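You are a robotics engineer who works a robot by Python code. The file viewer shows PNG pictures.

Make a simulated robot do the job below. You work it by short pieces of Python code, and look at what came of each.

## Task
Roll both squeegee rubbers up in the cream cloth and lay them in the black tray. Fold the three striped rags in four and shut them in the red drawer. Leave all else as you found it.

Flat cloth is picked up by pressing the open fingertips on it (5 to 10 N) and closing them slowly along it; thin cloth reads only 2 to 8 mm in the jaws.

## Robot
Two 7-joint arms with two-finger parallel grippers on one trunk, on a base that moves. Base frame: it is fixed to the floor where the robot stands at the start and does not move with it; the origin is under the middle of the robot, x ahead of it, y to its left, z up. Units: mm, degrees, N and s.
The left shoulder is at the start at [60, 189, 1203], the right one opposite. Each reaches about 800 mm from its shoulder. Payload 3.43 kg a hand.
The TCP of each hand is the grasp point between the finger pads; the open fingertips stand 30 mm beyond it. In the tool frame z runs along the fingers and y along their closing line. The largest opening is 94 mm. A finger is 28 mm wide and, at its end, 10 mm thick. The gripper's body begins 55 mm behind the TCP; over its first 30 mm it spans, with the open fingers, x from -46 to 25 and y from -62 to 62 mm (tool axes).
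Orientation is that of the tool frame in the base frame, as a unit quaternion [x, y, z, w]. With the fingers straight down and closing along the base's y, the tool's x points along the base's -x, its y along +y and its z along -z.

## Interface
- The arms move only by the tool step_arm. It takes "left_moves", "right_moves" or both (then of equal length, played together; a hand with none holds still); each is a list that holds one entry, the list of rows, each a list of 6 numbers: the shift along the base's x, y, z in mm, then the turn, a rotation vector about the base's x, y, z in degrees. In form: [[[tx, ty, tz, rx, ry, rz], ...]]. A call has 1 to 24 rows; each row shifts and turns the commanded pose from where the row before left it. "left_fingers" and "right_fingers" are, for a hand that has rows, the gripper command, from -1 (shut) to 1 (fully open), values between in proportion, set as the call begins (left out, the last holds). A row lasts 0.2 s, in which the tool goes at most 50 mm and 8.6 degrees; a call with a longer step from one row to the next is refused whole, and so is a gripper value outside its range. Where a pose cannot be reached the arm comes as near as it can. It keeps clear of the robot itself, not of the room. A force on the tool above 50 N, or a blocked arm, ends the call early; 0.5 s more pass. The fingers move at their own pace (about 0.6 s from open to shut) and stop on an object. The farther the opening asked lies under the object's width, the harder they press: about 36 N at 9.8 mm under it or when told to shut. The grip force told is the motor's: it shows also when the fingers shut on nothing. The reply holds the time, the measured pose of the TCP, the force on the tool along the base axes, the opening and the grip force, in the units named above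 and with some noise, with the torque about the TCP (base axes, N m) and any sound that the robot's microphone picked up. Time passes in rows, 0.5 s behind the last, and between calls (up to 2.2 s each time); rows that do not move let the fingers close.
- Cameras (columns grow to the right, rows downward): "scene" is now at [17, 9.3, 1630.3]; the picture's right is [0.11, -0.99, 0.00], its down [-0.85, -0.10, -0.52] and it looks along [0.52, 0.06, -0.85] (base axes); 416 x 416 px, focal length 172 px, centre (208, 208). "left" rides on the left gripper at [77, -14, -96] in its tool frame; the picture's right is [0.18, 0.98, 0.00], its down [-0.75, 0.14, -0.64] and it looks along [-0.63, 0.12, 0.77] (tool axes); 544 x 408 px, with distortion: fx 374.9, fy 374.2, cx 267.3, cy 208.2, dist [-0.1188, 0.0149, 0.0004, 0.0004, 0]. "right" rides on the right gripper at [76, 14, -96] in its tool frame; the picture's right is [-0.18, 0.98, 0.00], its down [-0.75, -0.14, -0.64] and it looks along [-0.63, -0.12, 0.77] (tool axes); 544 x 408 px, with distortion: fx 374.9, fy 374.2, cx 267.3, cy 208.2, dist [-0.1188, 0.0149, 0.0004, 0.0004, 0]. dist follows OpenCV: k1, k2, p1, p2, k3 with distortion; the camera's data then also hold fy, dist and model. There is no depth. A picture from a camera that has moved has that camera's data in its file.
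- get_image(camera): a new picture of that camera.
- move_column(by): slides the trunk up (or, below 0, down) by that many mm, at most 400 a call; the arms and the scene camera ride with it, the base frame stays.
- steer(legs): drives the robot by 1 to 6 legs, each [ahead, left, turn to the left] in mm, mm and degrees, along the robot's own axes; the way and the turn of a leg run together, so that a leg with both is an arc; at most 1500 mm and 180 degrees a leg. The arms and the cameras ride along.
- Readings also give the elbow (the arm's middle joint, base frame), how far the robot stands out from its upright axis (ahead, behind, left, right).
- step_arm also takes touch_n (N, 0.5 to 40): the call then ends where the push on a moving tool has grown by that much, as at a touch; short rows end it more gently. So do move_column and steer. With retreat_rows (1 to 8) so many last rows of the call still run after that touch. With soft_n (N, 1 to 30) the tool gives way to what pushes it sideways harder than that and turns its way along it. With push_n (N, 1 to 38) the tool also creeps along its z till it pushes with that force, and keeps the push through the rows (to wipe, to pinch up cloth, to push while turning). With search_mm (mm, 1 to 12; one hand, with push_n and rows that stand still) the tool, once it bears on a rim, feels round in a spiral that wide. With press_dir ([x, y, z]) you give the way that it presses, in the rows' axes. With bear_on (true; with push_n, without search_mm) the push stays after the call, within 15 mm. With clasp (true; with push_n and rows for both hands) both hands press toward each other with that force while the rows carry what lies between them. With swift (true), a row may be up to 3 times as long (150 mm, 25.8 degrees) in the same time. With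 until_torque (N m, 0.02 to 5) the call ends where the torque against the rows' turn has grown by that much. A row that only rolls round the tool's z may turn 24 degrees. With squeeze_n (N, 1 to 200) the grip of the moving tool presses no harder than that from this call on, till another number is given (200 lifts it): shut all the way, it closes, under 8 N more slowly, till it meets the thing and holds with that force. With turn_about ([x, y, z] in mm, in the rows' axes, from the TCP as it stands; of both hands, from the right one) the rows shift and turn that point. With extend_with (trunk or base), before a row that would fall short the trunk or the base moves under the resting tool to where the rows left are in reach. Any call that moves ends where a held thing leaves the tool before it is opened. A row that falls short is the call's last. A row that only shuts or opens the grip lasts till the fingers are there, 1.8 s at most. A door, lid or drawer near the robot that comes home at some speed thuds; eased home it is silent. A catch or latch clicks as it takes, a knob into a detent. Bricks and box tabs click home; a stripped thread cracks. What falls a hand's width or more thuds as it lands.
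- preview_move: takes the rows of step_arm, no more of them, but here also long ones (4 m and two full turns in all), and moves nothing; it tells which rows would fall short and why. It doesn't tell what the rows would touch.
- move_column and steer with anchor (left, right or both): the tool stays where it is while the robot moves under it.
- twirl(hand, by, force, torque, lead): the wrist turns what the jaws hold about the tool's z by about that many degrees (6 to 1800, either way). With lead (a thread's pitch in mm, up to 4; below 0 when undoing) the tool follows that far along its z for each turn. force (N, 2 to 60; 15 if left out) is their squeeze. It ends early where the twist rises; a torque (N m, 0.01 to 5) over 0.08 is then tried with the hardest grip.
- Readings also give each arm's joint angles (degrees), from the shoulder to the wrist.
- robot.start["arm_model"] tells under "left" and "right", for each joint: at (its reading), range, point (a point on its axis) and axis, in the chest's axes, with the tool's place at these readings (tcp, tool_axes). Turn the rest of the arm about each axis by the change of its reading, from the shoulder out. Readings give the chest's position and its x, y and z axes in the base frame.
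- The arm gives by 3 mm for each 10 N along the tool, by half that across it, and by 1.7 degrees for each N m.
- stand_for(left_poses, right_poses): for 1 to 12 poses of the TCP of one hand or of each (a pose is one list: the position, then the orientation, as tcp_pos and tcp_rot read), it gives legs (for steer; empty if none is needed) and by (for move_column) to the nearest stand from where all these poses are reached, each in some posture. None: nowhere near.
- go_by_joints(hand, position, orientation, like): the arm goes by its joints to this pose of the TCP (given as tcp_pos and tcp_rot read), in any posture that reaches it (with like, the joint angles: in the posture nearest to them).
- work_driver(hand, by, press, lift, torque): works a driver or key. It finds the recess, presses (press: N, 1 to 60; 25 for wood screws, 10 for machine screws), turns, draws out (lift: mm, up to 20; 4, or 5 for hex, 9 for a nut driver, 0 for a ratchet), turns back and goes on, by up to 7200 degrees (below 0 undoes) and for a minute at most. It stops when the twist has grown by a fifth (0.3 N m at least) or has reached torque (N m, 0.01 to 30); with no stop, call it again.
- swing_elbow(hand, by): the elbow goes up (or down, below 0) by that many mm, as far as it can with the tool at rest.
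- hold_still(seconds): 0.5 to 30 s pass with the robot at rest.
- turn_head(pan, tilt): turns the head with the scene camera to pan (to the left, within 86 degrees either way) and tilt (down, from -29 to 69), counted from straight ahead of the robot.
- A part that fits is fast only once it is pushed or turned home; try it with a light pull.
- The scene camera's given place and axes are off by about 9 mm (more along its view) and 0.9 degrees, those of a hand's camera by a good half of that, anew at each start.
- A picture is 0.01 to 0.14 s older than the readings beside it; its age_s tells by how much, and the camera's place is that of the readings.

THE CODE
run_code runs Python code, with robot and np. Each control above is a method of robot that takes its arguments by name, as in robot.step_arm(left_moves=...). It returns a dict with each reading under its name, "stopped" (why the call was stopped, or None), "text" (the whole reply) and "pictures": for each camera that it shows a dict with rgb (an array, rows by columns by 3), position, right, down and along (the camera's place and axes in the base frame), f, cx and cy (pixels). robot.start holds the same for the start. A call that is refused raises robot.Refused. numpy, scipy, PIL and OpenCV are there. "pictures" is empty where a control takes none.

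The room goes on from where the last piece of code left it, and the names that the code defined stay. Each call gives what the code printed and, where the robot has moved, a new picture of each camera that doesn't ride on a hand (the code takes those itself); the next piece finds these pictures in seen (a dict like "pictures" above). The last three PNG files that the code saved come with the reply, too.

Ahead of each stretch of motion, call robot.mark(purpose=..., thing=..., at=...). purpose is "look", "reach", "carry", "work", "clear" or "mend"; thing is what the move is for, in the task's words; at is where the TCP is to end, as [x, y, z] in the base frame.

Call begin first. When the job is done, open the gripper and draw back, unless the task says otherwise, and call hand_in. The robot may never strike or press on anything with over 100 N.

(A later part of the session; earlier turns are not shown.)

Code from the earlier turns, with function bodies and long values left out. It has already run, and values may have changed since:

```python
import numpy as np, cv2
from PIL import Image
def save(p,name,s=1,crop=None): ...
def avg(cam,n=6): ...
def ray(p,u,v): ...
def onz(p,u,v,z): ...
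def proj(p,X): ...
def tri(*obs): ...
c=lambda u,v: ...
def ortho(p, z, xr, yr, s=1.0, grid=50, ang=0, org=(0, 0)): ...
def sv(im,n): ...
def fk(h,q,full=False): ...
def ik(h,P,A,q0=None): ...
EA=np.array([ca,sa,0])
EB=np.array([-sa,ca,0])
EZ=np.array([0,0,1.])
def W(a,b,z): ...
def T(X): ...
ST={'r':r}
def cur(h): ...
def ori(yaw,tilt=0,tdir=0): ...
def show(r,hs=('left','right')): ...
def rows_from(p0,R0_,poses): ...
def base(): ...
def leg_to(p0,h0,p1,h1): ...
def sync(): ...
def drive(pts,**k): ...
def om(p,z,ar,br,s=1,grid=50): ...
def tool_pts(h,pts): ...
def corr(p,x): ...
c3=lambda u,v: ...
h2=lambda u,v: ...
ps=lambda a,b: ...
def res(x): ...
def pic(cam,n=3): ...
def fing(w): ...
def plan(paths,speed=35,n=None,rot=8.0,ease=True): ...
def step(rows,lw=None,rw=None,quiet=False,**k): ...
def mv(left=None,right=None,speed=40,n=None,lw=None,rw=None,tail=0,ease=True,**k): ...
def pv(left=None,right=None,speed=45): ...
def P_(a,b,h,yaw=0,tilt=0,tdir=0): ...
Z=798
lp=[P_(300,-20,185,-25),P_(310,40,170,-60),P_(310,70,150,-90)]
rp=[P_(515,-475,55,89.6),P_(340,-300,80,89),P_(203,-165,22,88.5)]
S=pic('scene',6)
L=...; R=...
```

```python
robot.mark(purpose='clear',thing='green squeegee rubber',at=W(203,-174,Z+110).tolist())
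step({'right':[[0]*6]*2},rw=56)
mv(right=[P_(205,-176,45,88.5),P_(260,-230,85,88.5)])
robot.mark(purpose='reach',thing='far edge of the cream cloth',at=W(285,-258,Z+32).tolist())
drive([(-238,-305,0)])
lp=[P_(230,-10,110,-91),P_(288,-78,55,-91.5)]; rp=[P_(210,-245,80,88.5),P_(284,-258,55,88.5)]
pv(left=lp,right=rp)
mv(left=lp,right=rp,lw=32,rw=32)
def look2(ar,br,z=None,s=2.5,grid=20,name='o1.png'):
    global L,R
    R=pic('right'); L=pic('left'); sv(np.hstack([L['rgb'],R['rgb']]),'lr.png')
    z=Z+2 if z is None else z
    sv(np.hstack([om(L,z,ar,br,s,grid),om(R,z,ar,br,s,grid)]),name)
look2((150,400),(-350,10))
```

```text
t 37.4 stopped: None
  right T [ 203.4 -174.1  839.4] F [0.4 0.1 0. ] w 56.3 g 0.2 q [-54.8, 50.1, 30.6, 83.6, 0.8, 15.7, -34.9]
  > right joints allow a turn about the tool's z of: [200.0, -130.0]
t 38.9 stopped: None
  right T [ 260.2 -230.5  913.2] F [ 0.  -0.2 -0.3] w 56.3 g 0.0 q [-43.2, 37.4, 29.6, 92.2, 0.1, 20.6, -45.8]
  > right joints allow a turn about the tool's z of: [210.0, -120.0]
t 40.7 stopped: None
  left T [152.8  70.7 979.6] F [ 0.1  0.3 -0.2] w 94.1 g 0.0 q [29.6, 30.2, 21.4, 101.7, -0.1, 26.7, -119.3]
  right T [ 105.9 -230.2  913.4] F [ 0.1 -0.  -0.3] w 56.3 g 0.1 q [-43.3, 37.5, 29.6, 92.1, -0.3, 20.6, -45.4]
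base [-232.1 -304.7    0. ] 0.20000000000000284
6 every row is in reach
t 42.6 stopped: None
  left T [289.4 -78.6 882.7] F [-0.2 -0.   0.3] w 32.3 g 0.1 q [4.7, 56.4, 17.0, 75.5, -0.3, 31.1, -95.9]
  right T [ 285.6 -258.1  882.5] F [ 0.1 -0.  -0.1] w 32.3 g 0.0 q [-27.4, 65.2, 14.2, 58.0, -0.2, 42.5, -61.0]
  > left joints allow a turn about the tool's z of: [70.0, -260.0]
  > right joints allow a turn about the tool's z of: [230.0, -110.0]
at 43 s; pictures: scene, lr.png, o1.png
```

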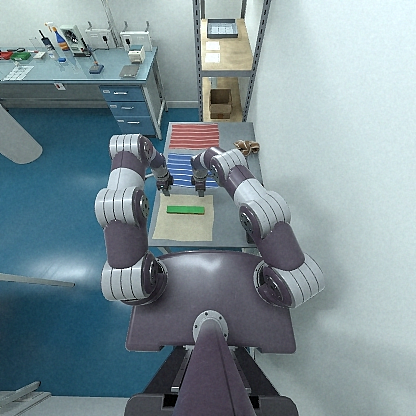

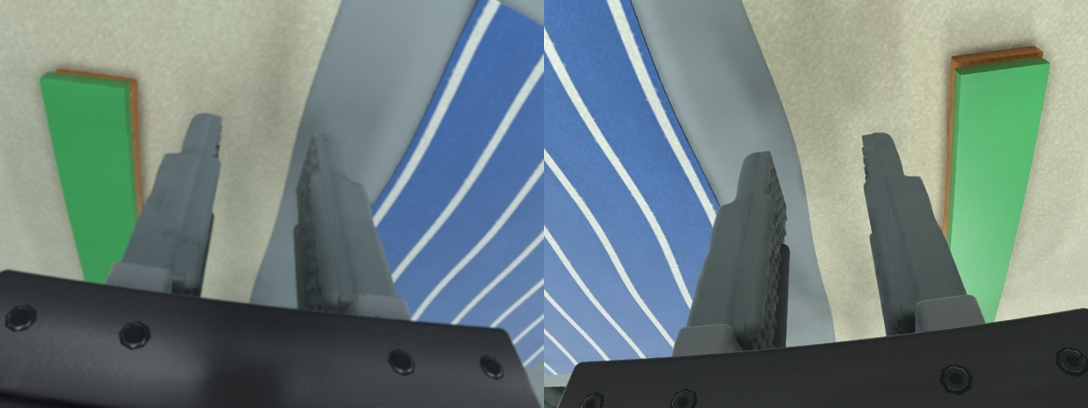

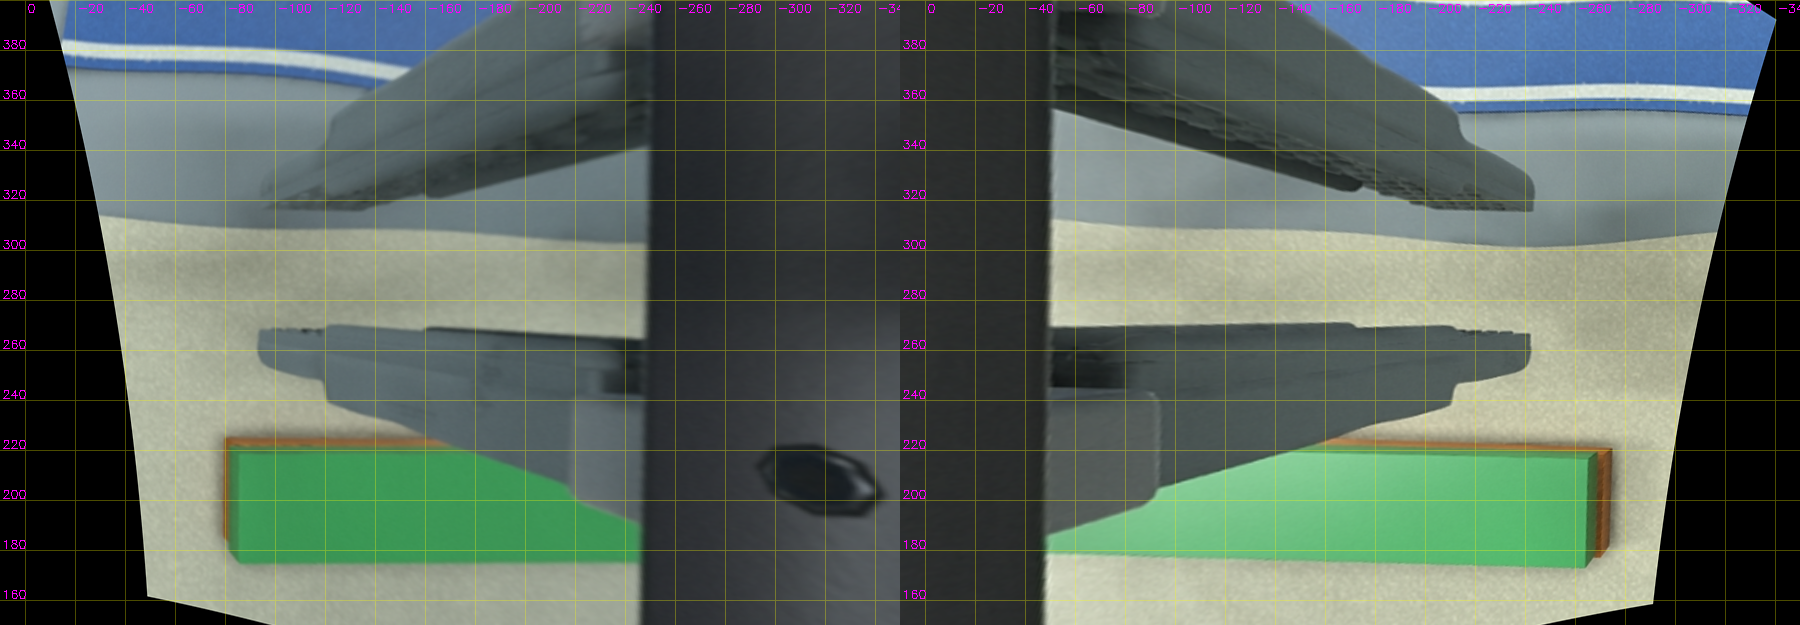

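```python
mv(left=[P_(286,-78,5,-91.5)],right=[P_(279,-258,5,88.5)],speed=25)
z6=[0.]*6
step({'left':[z6]*4,'right':[z6]*4},push_n=7)
step({'left':[z6]*7,'right':[z6]*7},lw=0,rw=0,push_n=7,squeeze_n=15)
look2((150,400),(-350,10))
```

```text
t 43.5 stopped: None
  left T [285.8 -77.7 832.1] F [-0.   0.4  0. ] w 32.3 g 0.0 q [4.8, 63.7, 17.9, 70.9, -0.1, 27.5, -96.2]
  right T [ 278.5 -258.1  832.3] F [ 0.   0.  -0.1] w 32.3 g 0.1 q [-27.5, 71.8, 14.9, 54.2, 0.4, 38.8, -60.8]
  > left joints allow a turn about the tool's z of: [70.0, -270.0]
  > right joints allow a turn about the tool's z of: [230.0, -110.0]
t 44.4 stopped: None
  left T [285.7 -77.5 831.6] F [-0.6  0.5  7.1] w 32.3 g 0.1 q [4.8, 64.1, 17.8, 70.5, -0.1, 27.4, -96.2]
  right T [ 278.2 -258.3  829.1] F [-0.9 -0.   8.6] w 32.3 g 0.3 q [-27.5, 72.9, 14.5, 53.3, 0.4, 39.1, -60.8]
  > left joints allow a turn about the tool's z of: [70.0, -270.0]
  > right joints allow a turn about the tool's z of: [230.0, -110.0]
t 47.7 stopped: None
  left T [285.9 -77.8 831.6] F [-0.1  0.7  6.9] w 1.9 g 14.9 q [4.9, 63.9, 17.9, 70.6, 0.0, 27.2, -96.4]
  right T [ 279.5 -257.5  829. ] F [ 0.4 -0.1  5.3] w 1.9 g 14.3 q [-27.6, 73.2, 14.3, 52.9, 0.0, 39.5, -60.5]
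  > left joints allow a turn about the tool's z of: [70.0, -270.0]
  > right joints allow a turn about the tool's z of: [230.0, -110.0]
at 48 s; pictures: scene, lr.png, o1.png
```

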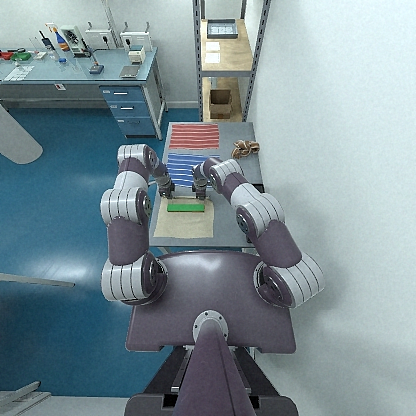

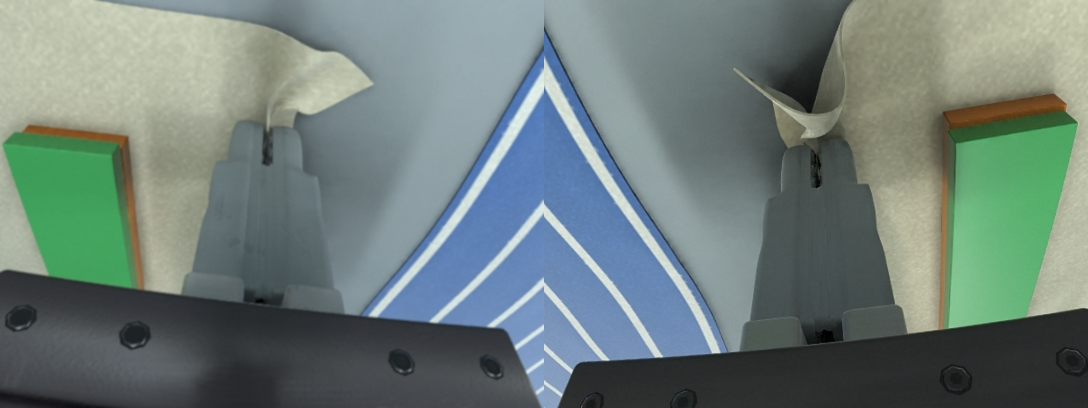

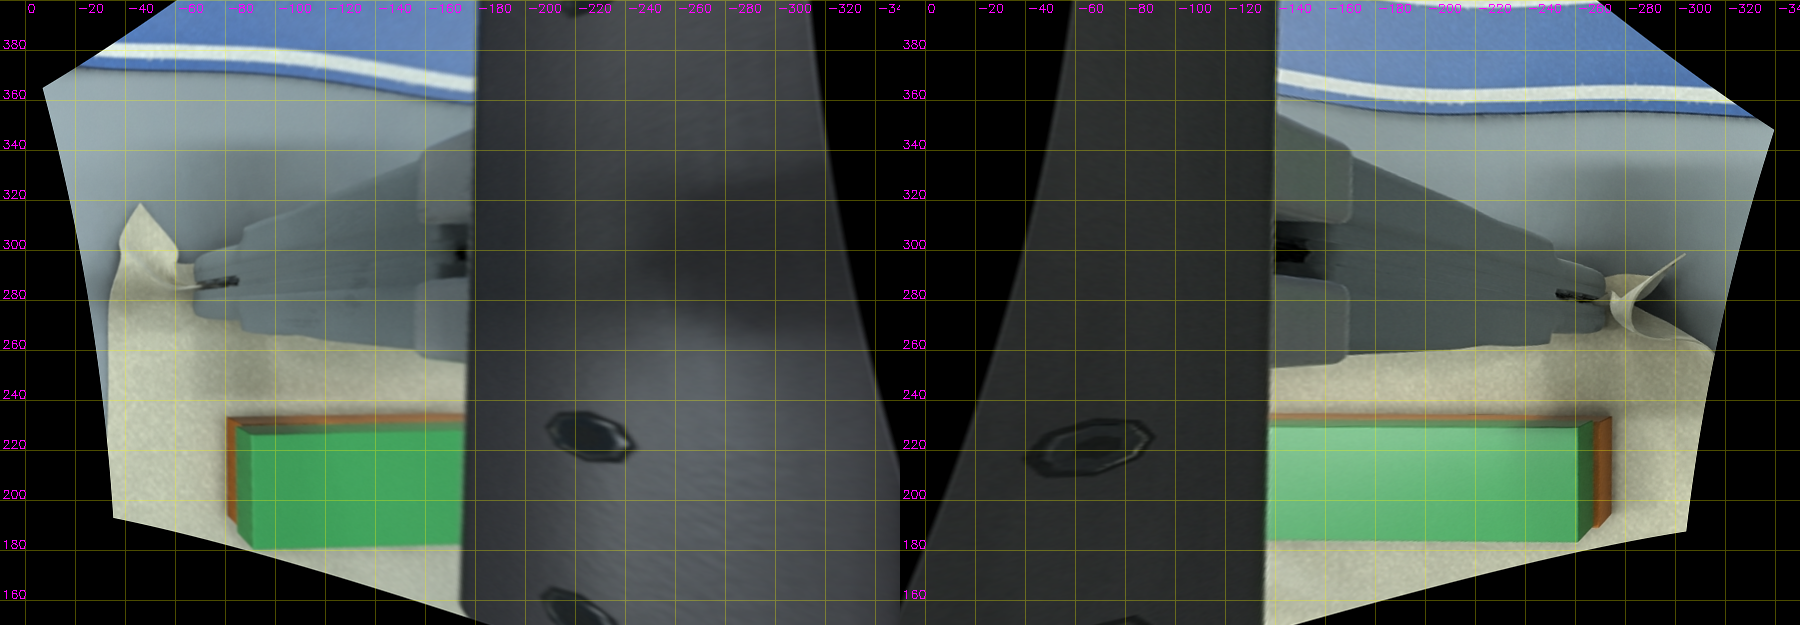

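```python
robot.mark(purpose='work',thing='cream cloth, first turn round the squeegee rubbers',at=W(203,-170,Z+57).tolist())
lp=[P_(a,-78,h+2,-91) for a,h in ((278,28),(255,46),(230,50),(210,40),(201,26))]
rp=[P_(a,-258,h,89) for a,h in ((272,25),(252,42),(230,46),(212,38),(204,26))]
mv(left=lp,right=rp,speed=16)
look2((100,350),(-350,10),z=Z+20)
```

```text
t 49.9 stopped: None
  left T [200.3 -77.9 853.2] F [ 0.3 -0.   1.3] w 2.1 g 15.5 q [6.0, 48.0, 27.9, 90.7, 0.2, 13.6, -97.7]
  right T [ 202.7 -258.8  850.4] F [0.1 0.4 0. ] w 1.9 g 15.2 q [-32.1, 55.5, 25.2, 73.0, -0.1, 26.2, -56.9]
  > left joints allow a turn about the tool's z of: [70.0, -270.0]
  > right joints allow a turn about the tool's z of: [230.0, -110.0]
at 50 s; pictures: scene, lr.png, o1.png
```

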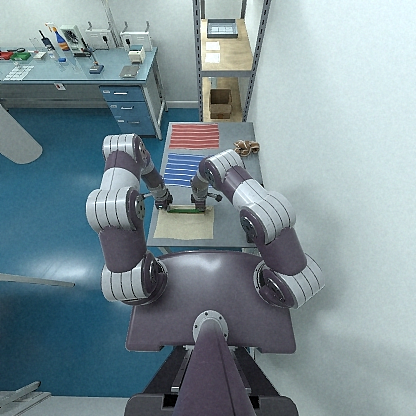

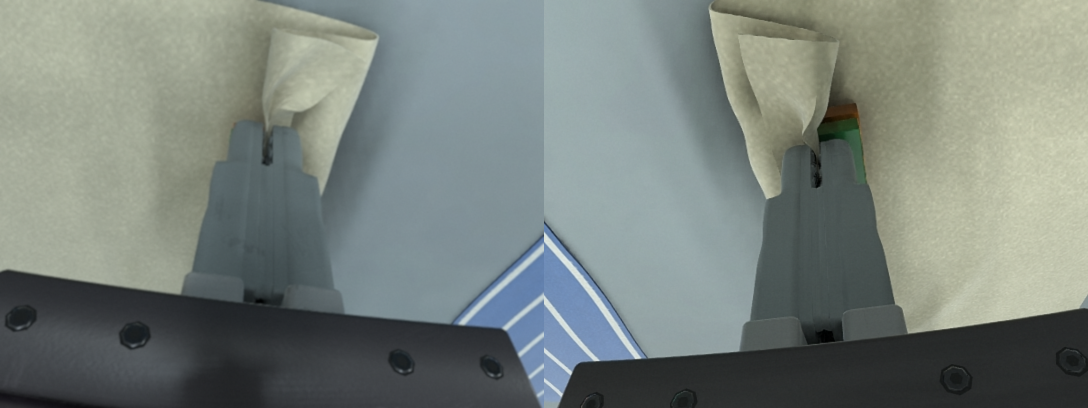

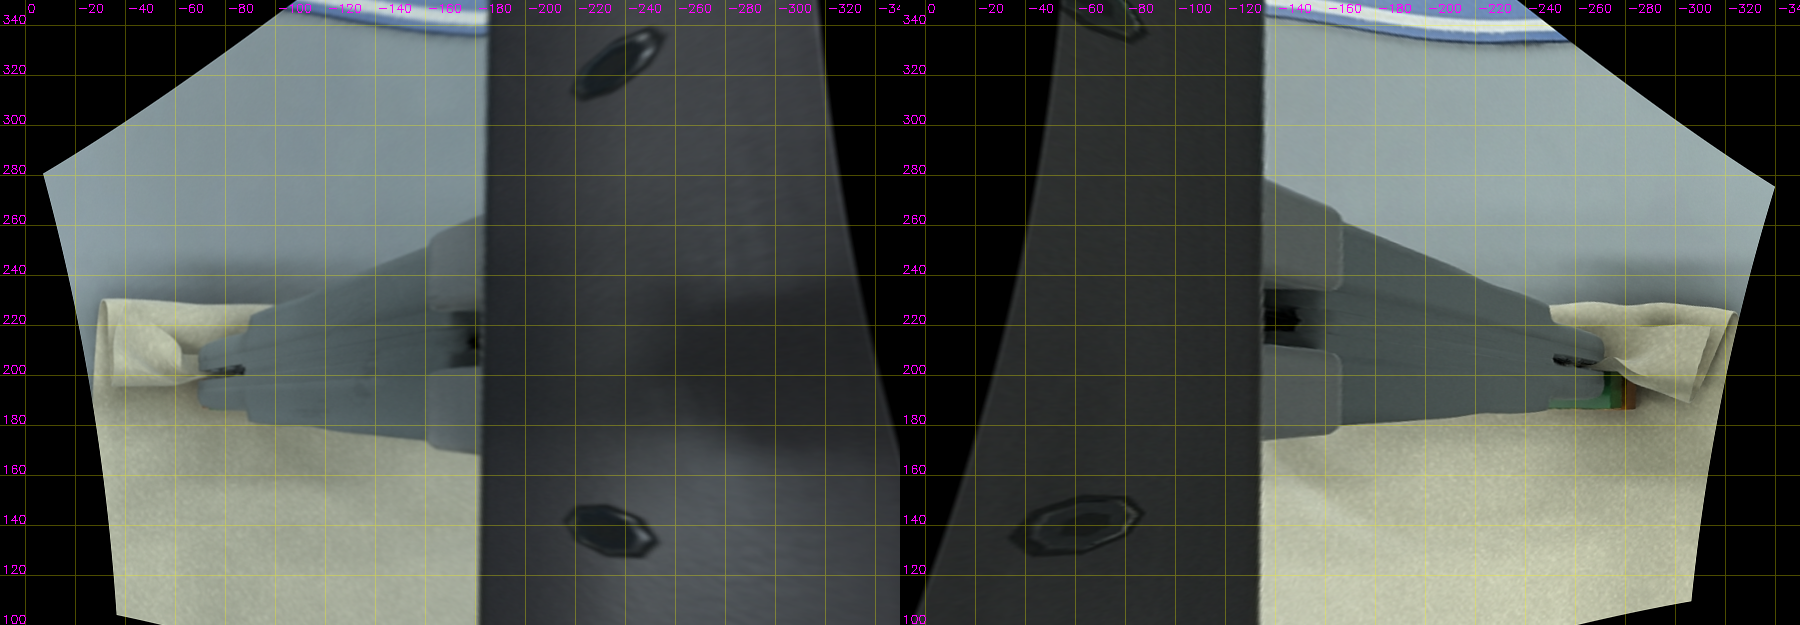

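```python
step({'left':[[0,0,1,0,0,0],z6],'right':[[0,0,1,0,0,0],z6]},lw=40,rw=40)
look2((100,350),(-350,10),z=Z+20)
sv(np.array(Image.fromarray(np.hstack([L['rgb'][:300,130:440],R['rgb'][:300,110:420]])).resize((1550,750),Image.LANCZOS)),'lr.png')
```

```text
t 50.5 stopped: None
  left T [200.6 -77.7 853.4] F [-0.2 -0.   0.1] w 40.2 g 0.2 q [6.0, 48.0, 27.9, 90.7, 0.4, 13.7, -97.9]
  right T [ 203.  -258.4  851.3] F [0.2 0.2 0. ] w 39.8 g 0.1 q [-32.0, 55.4, 25.2, 73.1, 0.5, 26.2, -57.5]
  > left joints allow a turn about the tool's z of: [70.0, -270.0]
  > right joints allow a turn about the tool's z of: [230.0, -110.0]
at 51 s; pictures: scene, o1.png, lr.png
```

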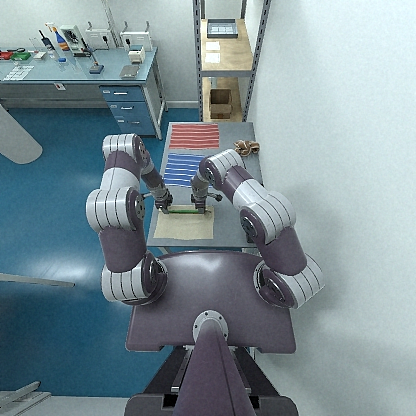

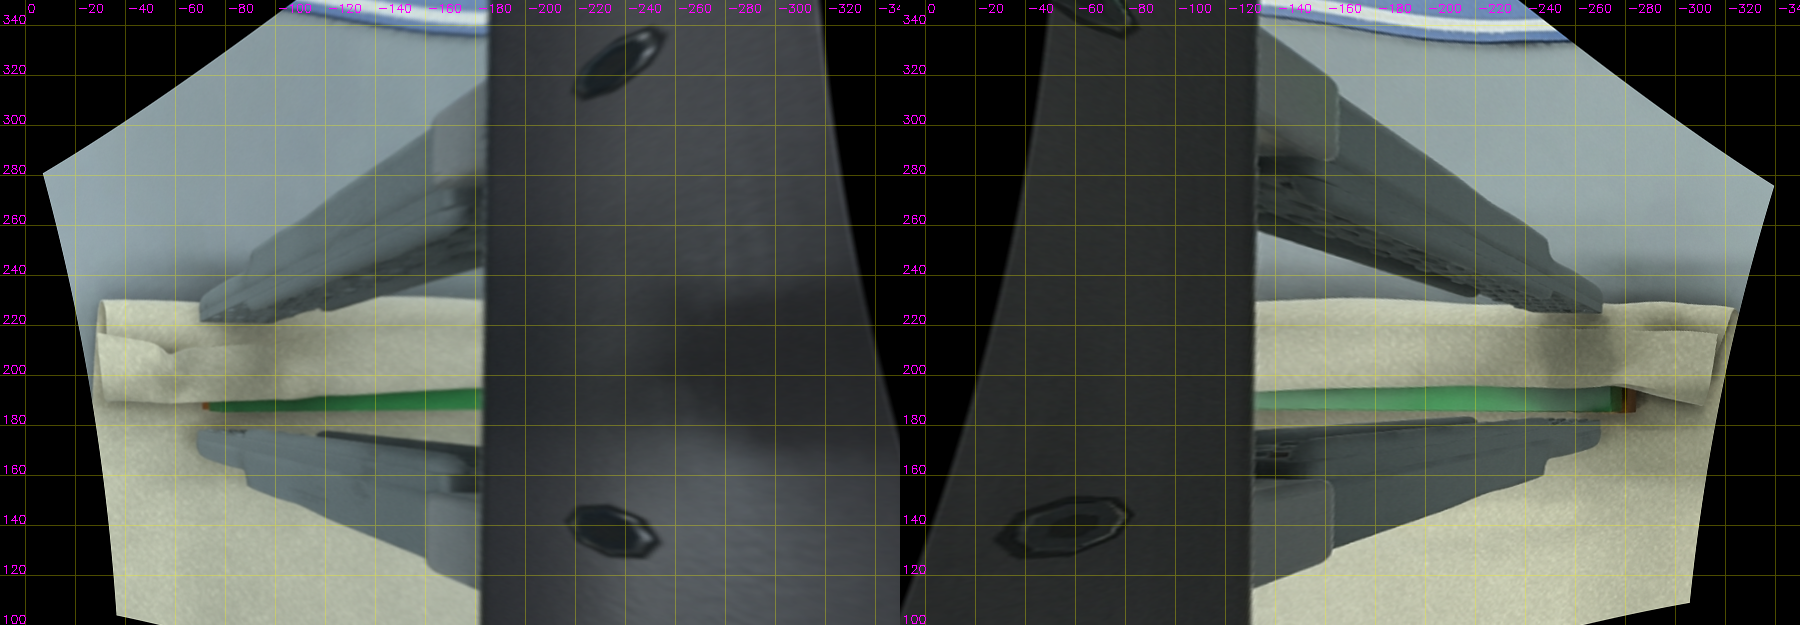

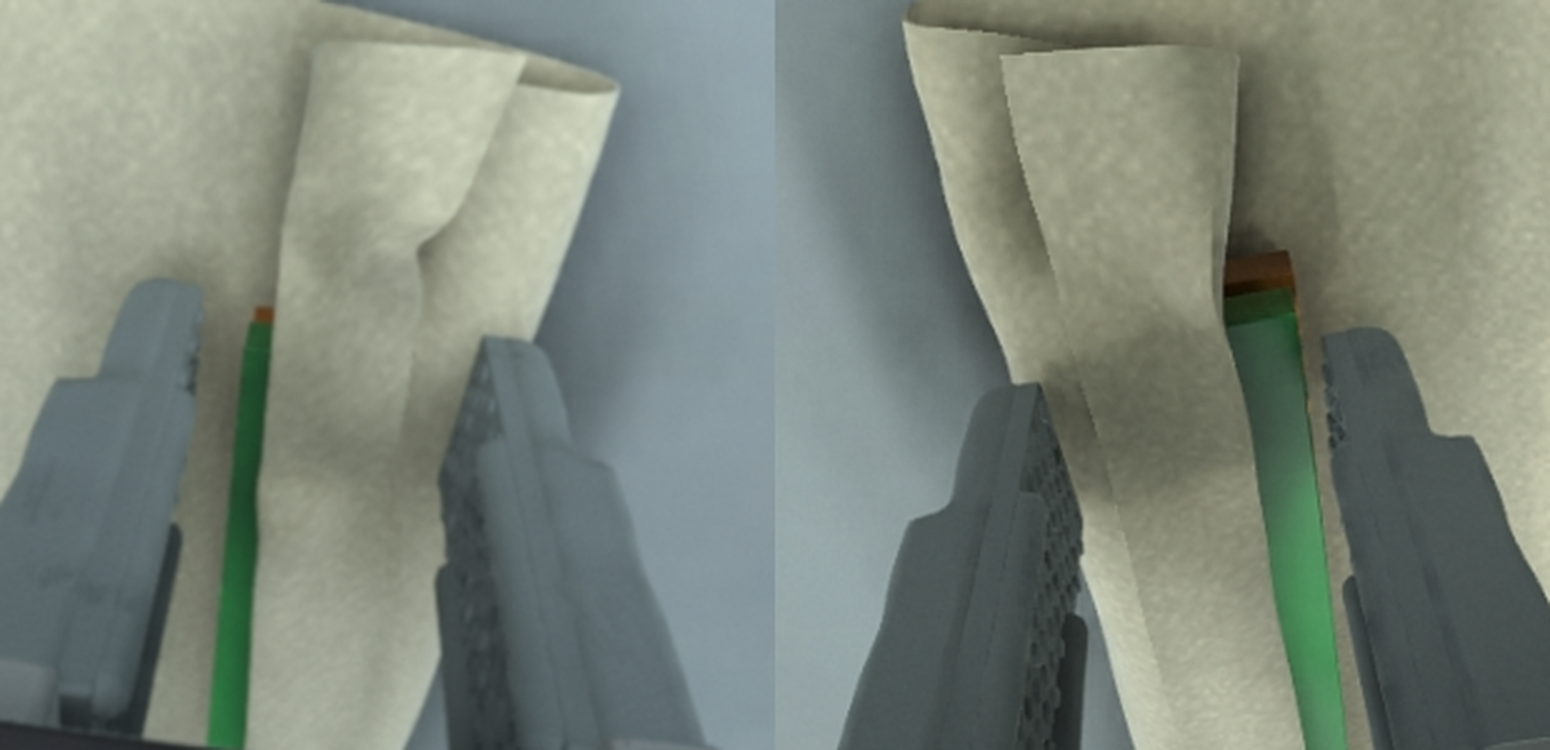

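```python
robot.mark(purpose='work',thing='cream cloth, smooth the flap over the squeegee rubbers',at=W(140,-170,Z+53).tolist())
lp=[P_(a,b,h+2,-91) for a,b,h in ((190,-78,22.5),(160,-78,22.5),(135,-78,22.5),(100,-74,42),(72,-70,45))]
rp=[P_(a,b,h,89) for a,b,h in ((192,-258,22.5),(160,-258,22.5),(135,-258,22.5),(100,-262,42),(72,-266,45))]
mv(left=lp,right=rp,speed=18)
look2((0,280),(-350,10),z=Z+2)
S=pic('scene',6); sv(om(S,Z+10,(0,320),(-360,0),2.5,20),'o2.png')
```

```text
t 52.9 stopped: None
  left T [ 71.5 -69.4 875.4] F [-0.2  0.1  0.1] w 40.2 g 0.1 q [11.0, 29.0, 44.5, 111.6, -0.5, -5.4, -101.5]
  right T [  72.9 -266.5  873.2] F [ 0.1 -0.  -0.3] w 39.8 g 0.1 q [-42.8, 36.8, 37.3, 96.6, -0.6, 9.1, -45.4]
  > left joints allow a turn about the tool's z of: [70.0, -360.0]
  > right joints allow a turn about the tool's z of: [210.0, -120.0]
at 53 s; pictures: scene, lr.png, o1.png, o2.png
```

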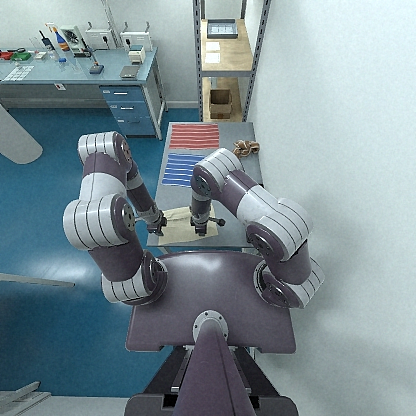

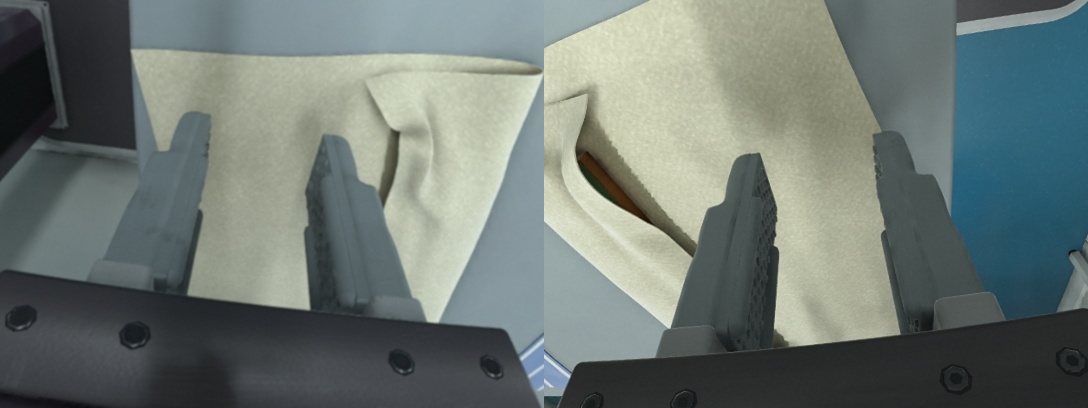

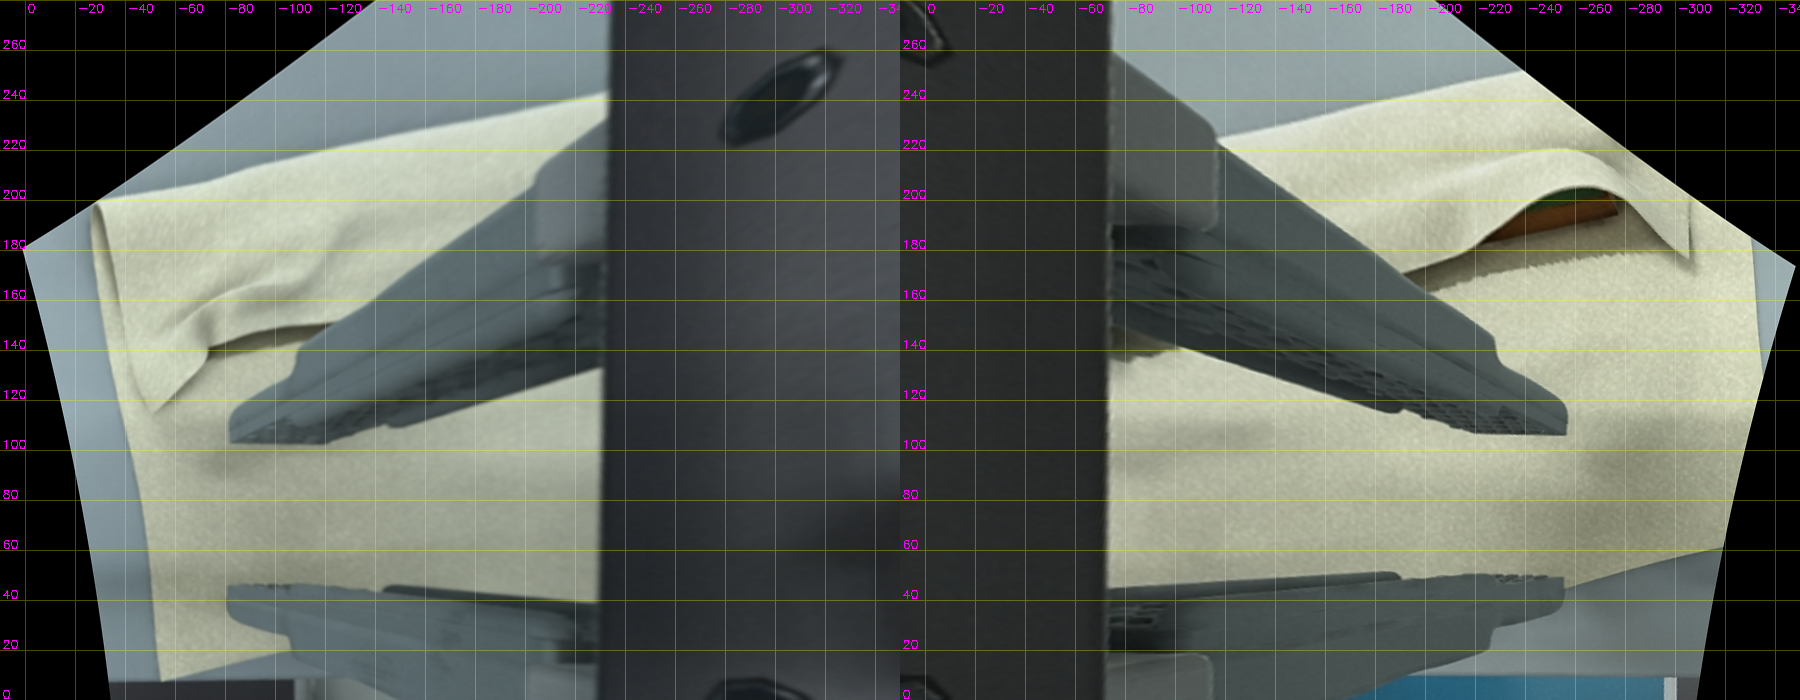

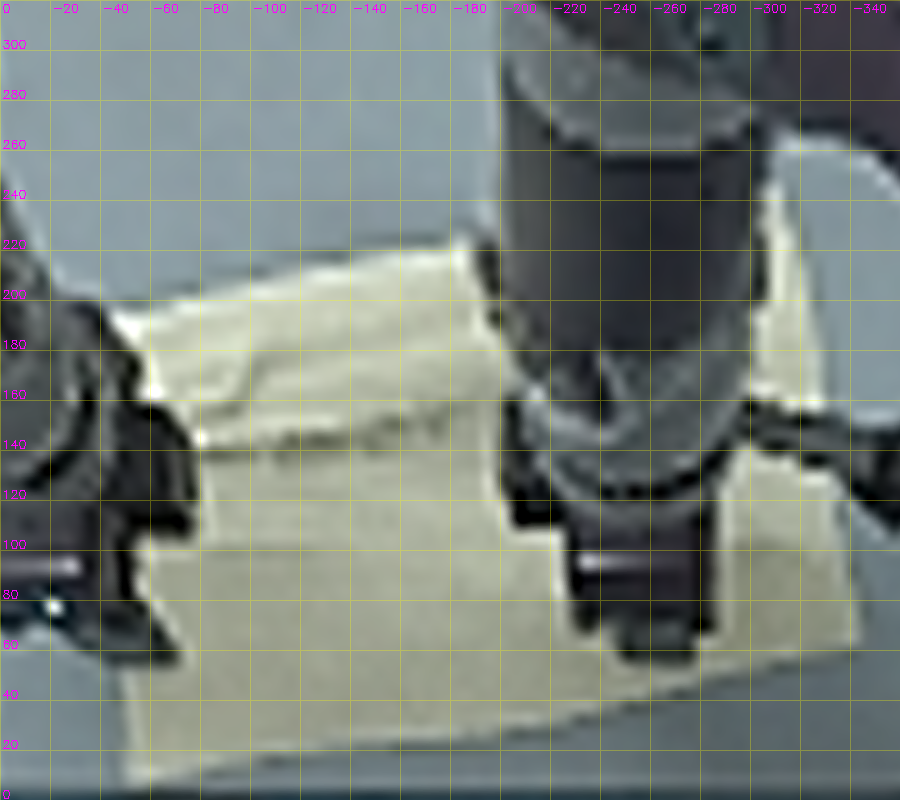

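```python
robot.mark(purpose='reach',thing='near edge of the cream cloth',at=W(69,-281,Z+31).tolist())
HZ={'left':2.3,'right':0.}
def H(h,a,b,hh,yaw=0,tilt=0,tdir=0): return P_(a,b,hh+HZ[h],yaw,tilt,tdir)
mv(left=[H('left',40,-105,25,-79),H('left',37,-108.5,3.5,-78.5)],right=[H('right',69,-280,25,101),H('right',69,-281.5,3.5,101.5)],speed=25,lw=24,rw=24)
look2((0,200),(-350,-30),z=Z+2)
```

```text
t 54.0 stopped: None
  left T [  37.4 -109.3  833.2] F [-0.1  0.4  0.1] w 23.8 g 0.0 q [1.7, 34.8, 51.7, 109.2, 1.5, -15.8, -81.6]
  right T [  68.1 -281.3  831.3] F [-0.3 -0.1 -0.1] w 23.5 g 0.0 q [-41.6, 42.7, 40.4, 93.1, -4.0, 3.6, -55.8]
  > left joints allow a turn about the tool's z of: [90.0, -250.0]
  > right joints allow a turn about the tool's z of: [360.0, -270.0]
at 54 s; pictures: scene, lr.png, o1.png
```

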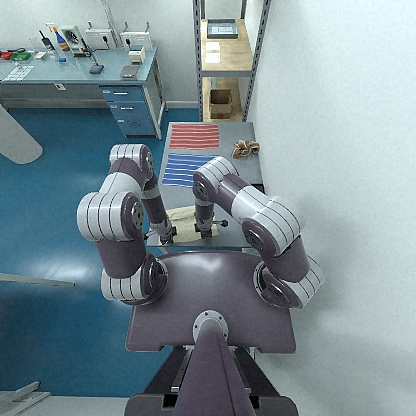

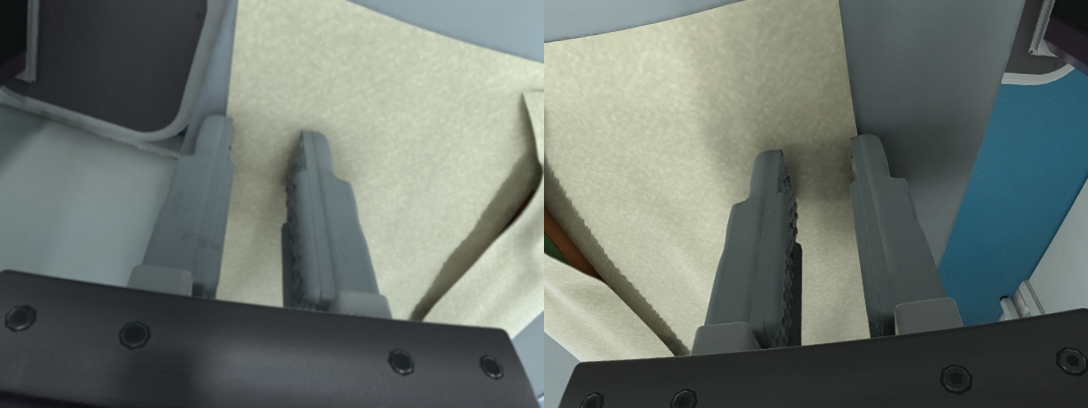

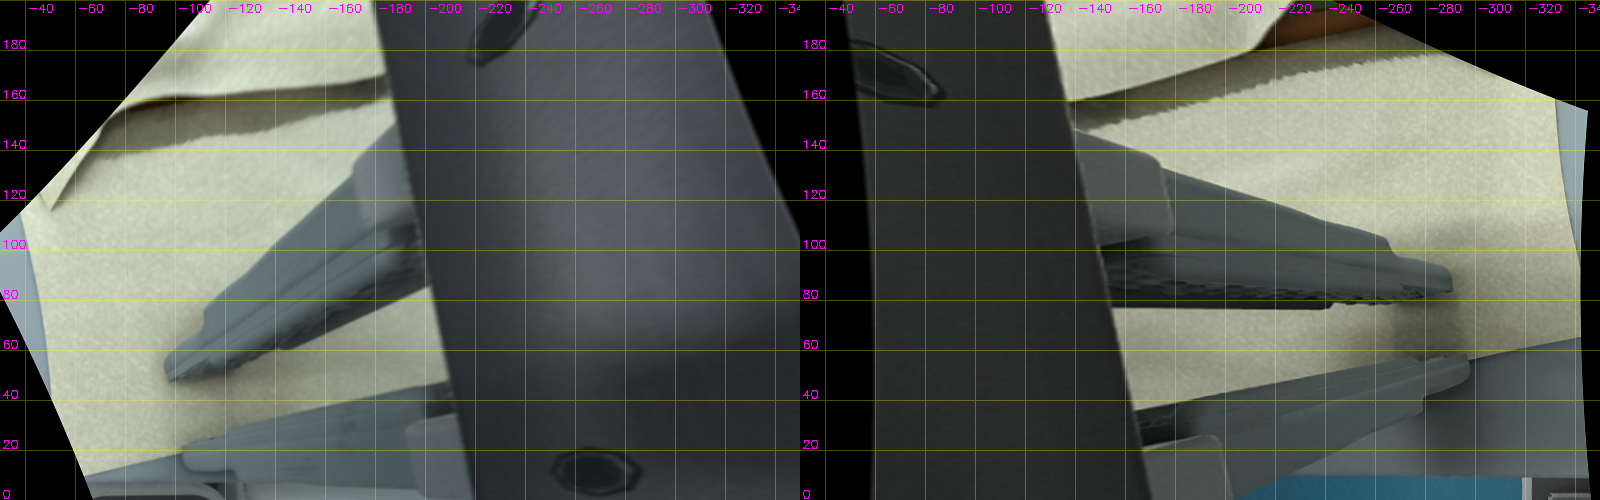

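```python
def tr(a=0,b=0,z=0,rz=0): return [float(x) for x in np.r_[a*EA+b*EB+z*EZ,0,0,rz]]
step({'left':[tr(2,.4,-1)]+[z6]*3,'right':[tr(2,.4,-1)]+[z6]*3},push_n=7)
step({'left':[z6]*4,'right':[z6]*4},lw=0,rw=0,push_n=7,squeeze_n=15)
look2((0,200),(-350,-30),z=Z+2)
```

```text
t 55.3 stopped: None
  left T [  39.1 -109.1  832.3] F [-2.5 -1.4 37.3] w 23.8 g 0.3 q [2.1, 35.2, 51.4, 108.7, 1.1, -15.4, -81.7]
  right T [  69.4 -281.   830.2] F [-0.   0.2  2.7] w 23.5 g 0.0 q [-41.4, 43.4, 39.8, 92.7, -3.1, 4.1, -56.8]
  > left joints allow a turn about the tool's z of: [90.0, -250.0]
  > right joints allow a turn about the tool's z of: [360.0, -270.0]
t 61.4 stopped: None
  left T [  39.2 -109.   832.8] F [-0.3  0.3  0.3] w 0.5 g 0.0 q [2.4, 35.1, 51.3, 108.7, -0.1, -14.9, -81.0]
  right T [  70.2 -281.3  829.9] F [-2.6 -2.  16.1] w 1.9 g 14.5 q [-41.0, 43.7, 39.4, 92.9, 2.5, 4.1, -62.6]
  > left joints allow a turn about the tool's z of: [90.0, -250.0]
  > right joints allow a turn about the tool's z of: [360.0, -270.0]
at 62 s; pictures: scene, lr.png, o1.png
```

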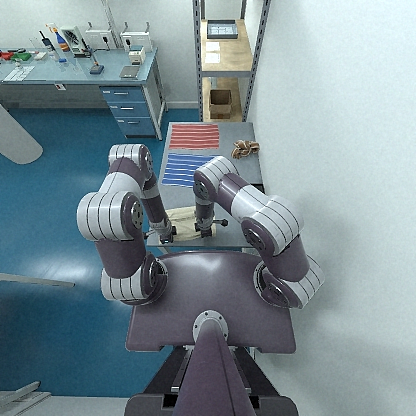

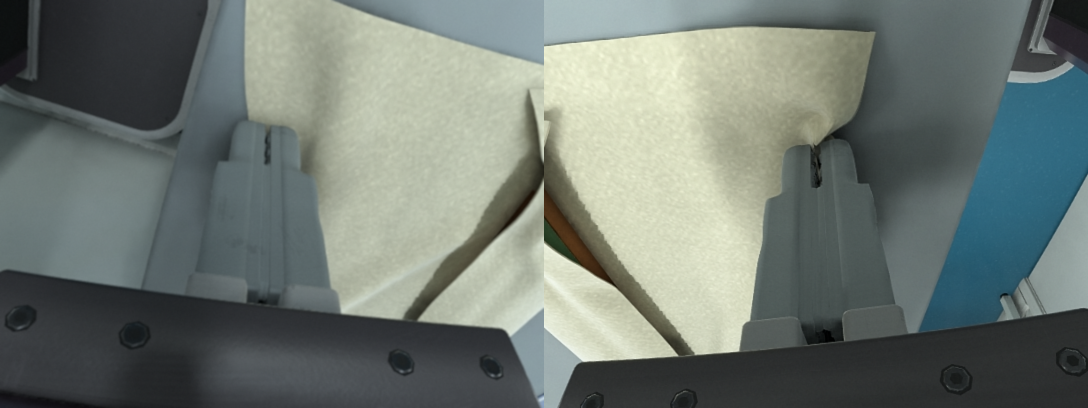

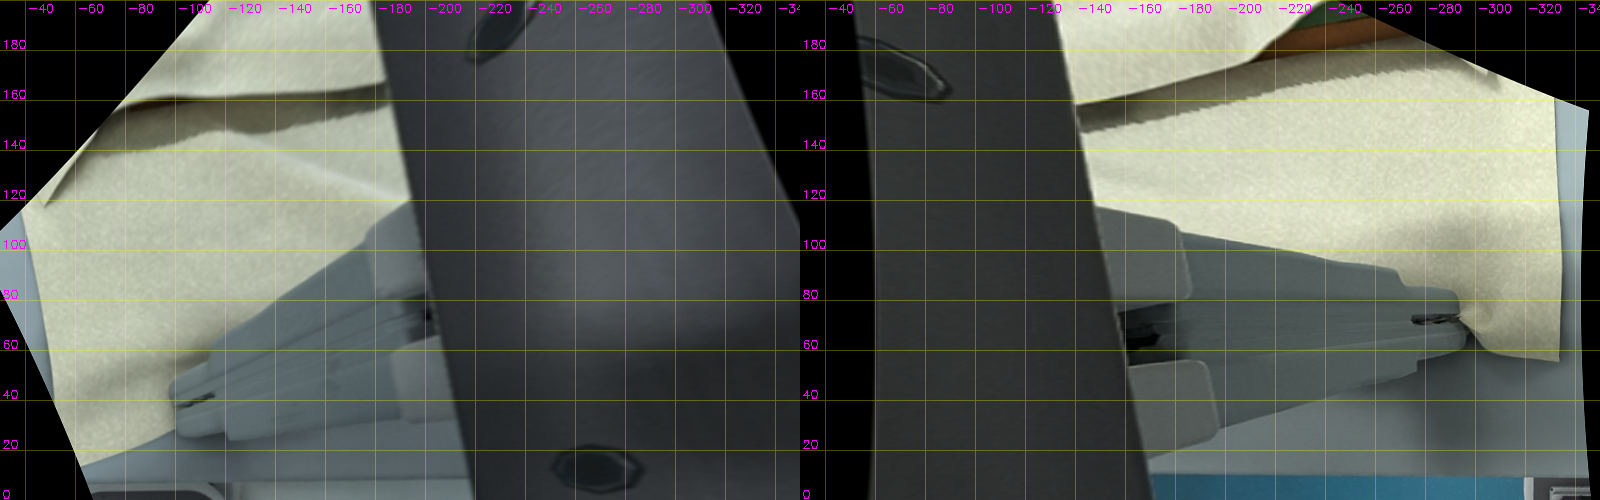

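```python
robot.mark(purpose='mend',thing='near edge of the cream cloth',at=W(49,-107,Z+33).tolist())
step({'left':[tr(2,.4,5),tr(7,1.5,0),tr(0,0,-3.5)],'right':[tr(0,0,2.5),z6,z6]},lw=26)
step({'left':[tr(0,0,-1.5),tr(0,0,-1.5),z6,z6]})
```

```text
t 62.7 stopped: None
  left T [  48.7 -107.   832.3] F [-0.2  0.6  3. ] w 26.6 g 0.1 q [2.7, 35.5, 50.3, 107.6, -0.1, -13.3, -81.2]
  right T [  69.8 -281.1  830.8] F [ 0.4  0.1 -0.2] w 1.9 g 15.0 q [-41.1, 43.3, 39.6, 93.2, 2.8, 3.8, -62.9]
  > left joints allow a turn about the tool's z of: [90.0, -250.0]
  > right joints allow a turn about the tool's z of: [360.0, -270.0]
t 63.6 stopped: None
  left T [  48.5 -106.9  832.1] F [-0.6  1.7 11.8] w 26.4 g 0.1 q [2.6, 35.5, 50.5, 107.6, 0.3, -13.8, -81.5]
  > left joints allow a turn about the tool's z of: [90.0, -250.0]
at 64 s; pictures: scene
```

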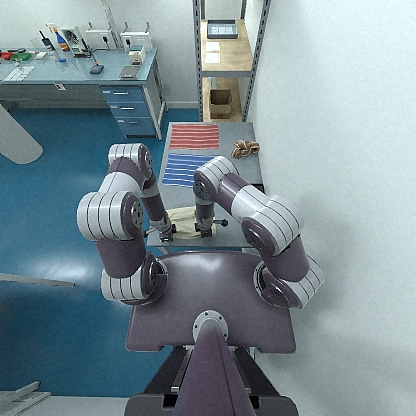

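```python
step({'left':[tr(0,0,1)]+[z6]*3},lw=0,squeeze_n=15)
look2((0,200),(-350,-30),z=Z+2)
```

```text
t 65.0 stopped: None
  left T [  48.9 -106.6  832.1] F [ 1.6 -0.6  7.8] w 1.9 g 21.8 q [2.7, 35.4, 50.6, 107.7, 0.3, -14.0, -81.8]
  > left joints allow a turn about the tool's z of: [90.0, -250.0]
at 65 s; pictures: scene, lr.png, o1.png
```

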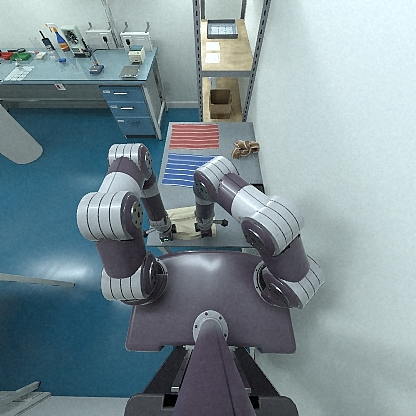

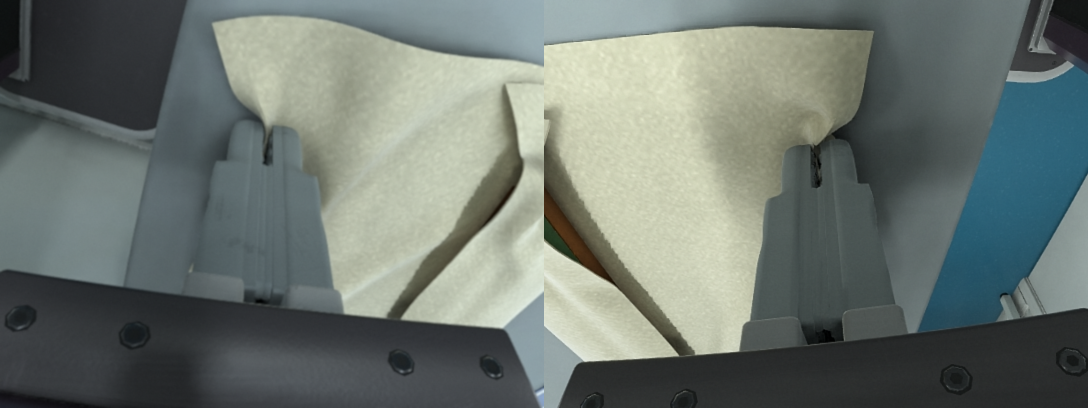

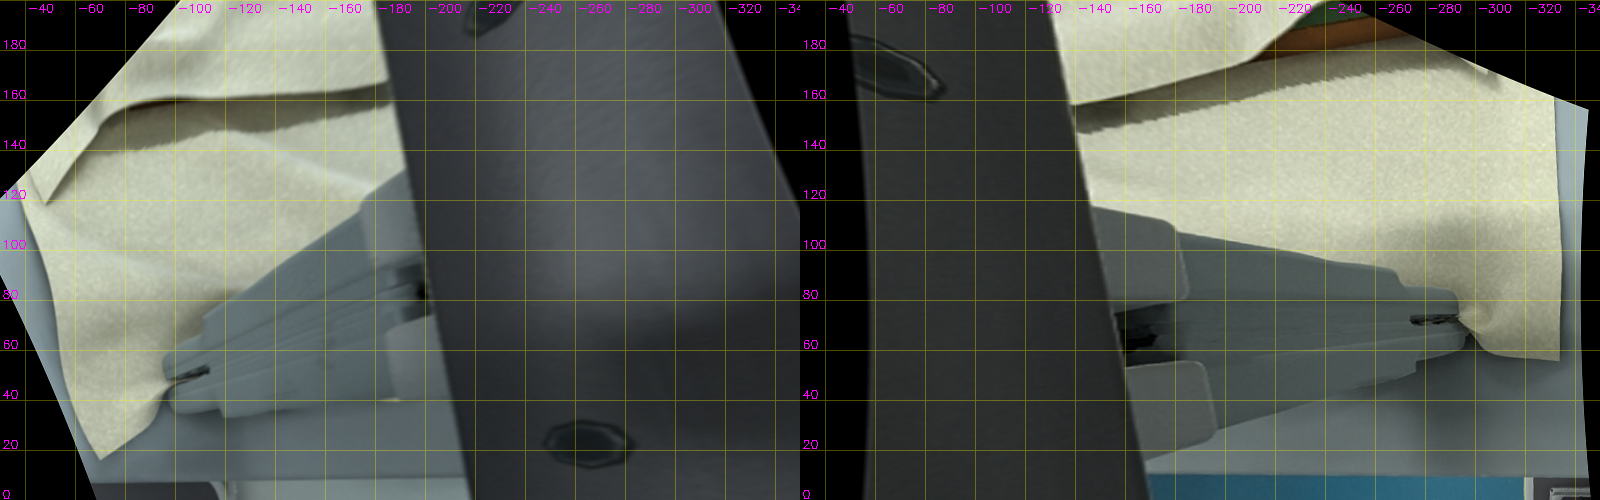

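```python
def arc(Ln):
    r=Ln-25; r2=Ln-68
    return [(0.1*Ln,0.42*Ln),(0.36*Ln,0.72*Ln),(0.75*Ln,0.92*Ln),(Ln+12,Ln-6),(Ln+r*.6,22+r*.8),(Ln+r*.9,22+r*.42),(Ln+44+np.sqrt(r2**2-17**2)-3,7)]
f=np.array([np.cos(np.radians(11.2)),np.sin(np.radians(11.2))])
lp=[H('left',*(np.array([49,-107])+s*f),h,-78.5) for s,h in arc(104)]
rp=[H('right',*(np.array([70,-281])+s*f),h,101.5) for s,h in arc(116)]
robot.mark(purpose='work',thing='cream cloth, second turn round the squeegee rubbers',at=rp[-1][0].tolist())
mv(left=lp,right=rp,speed=26)
look2((100,350),(-350,10),z=Z+10)
```

```text
t 68.2 stopped: None
  left T [222.2 -73.  834.3] F [-0.   0.2 -0.1] w 1.9 g 15.0 q [6.3, 51.9, 30.0, 81.1, -0.3, 17.3, -84.2]
  right T [ 268.7 -241.4  834.9] F [ 0.   0.  -0.1] w 1.9 g 15.4 q [-30.0, 71.0, 15.4, 54.6, -0.7, 38.6, -71.1]
  > left joints allow a turn about the tool's z of: [80.0, -250.0]
  > right joints allow a turn about the tool's z of: [240.0, -100.0]
at 68 s; pictures: scene, lr.png, o1.png
```

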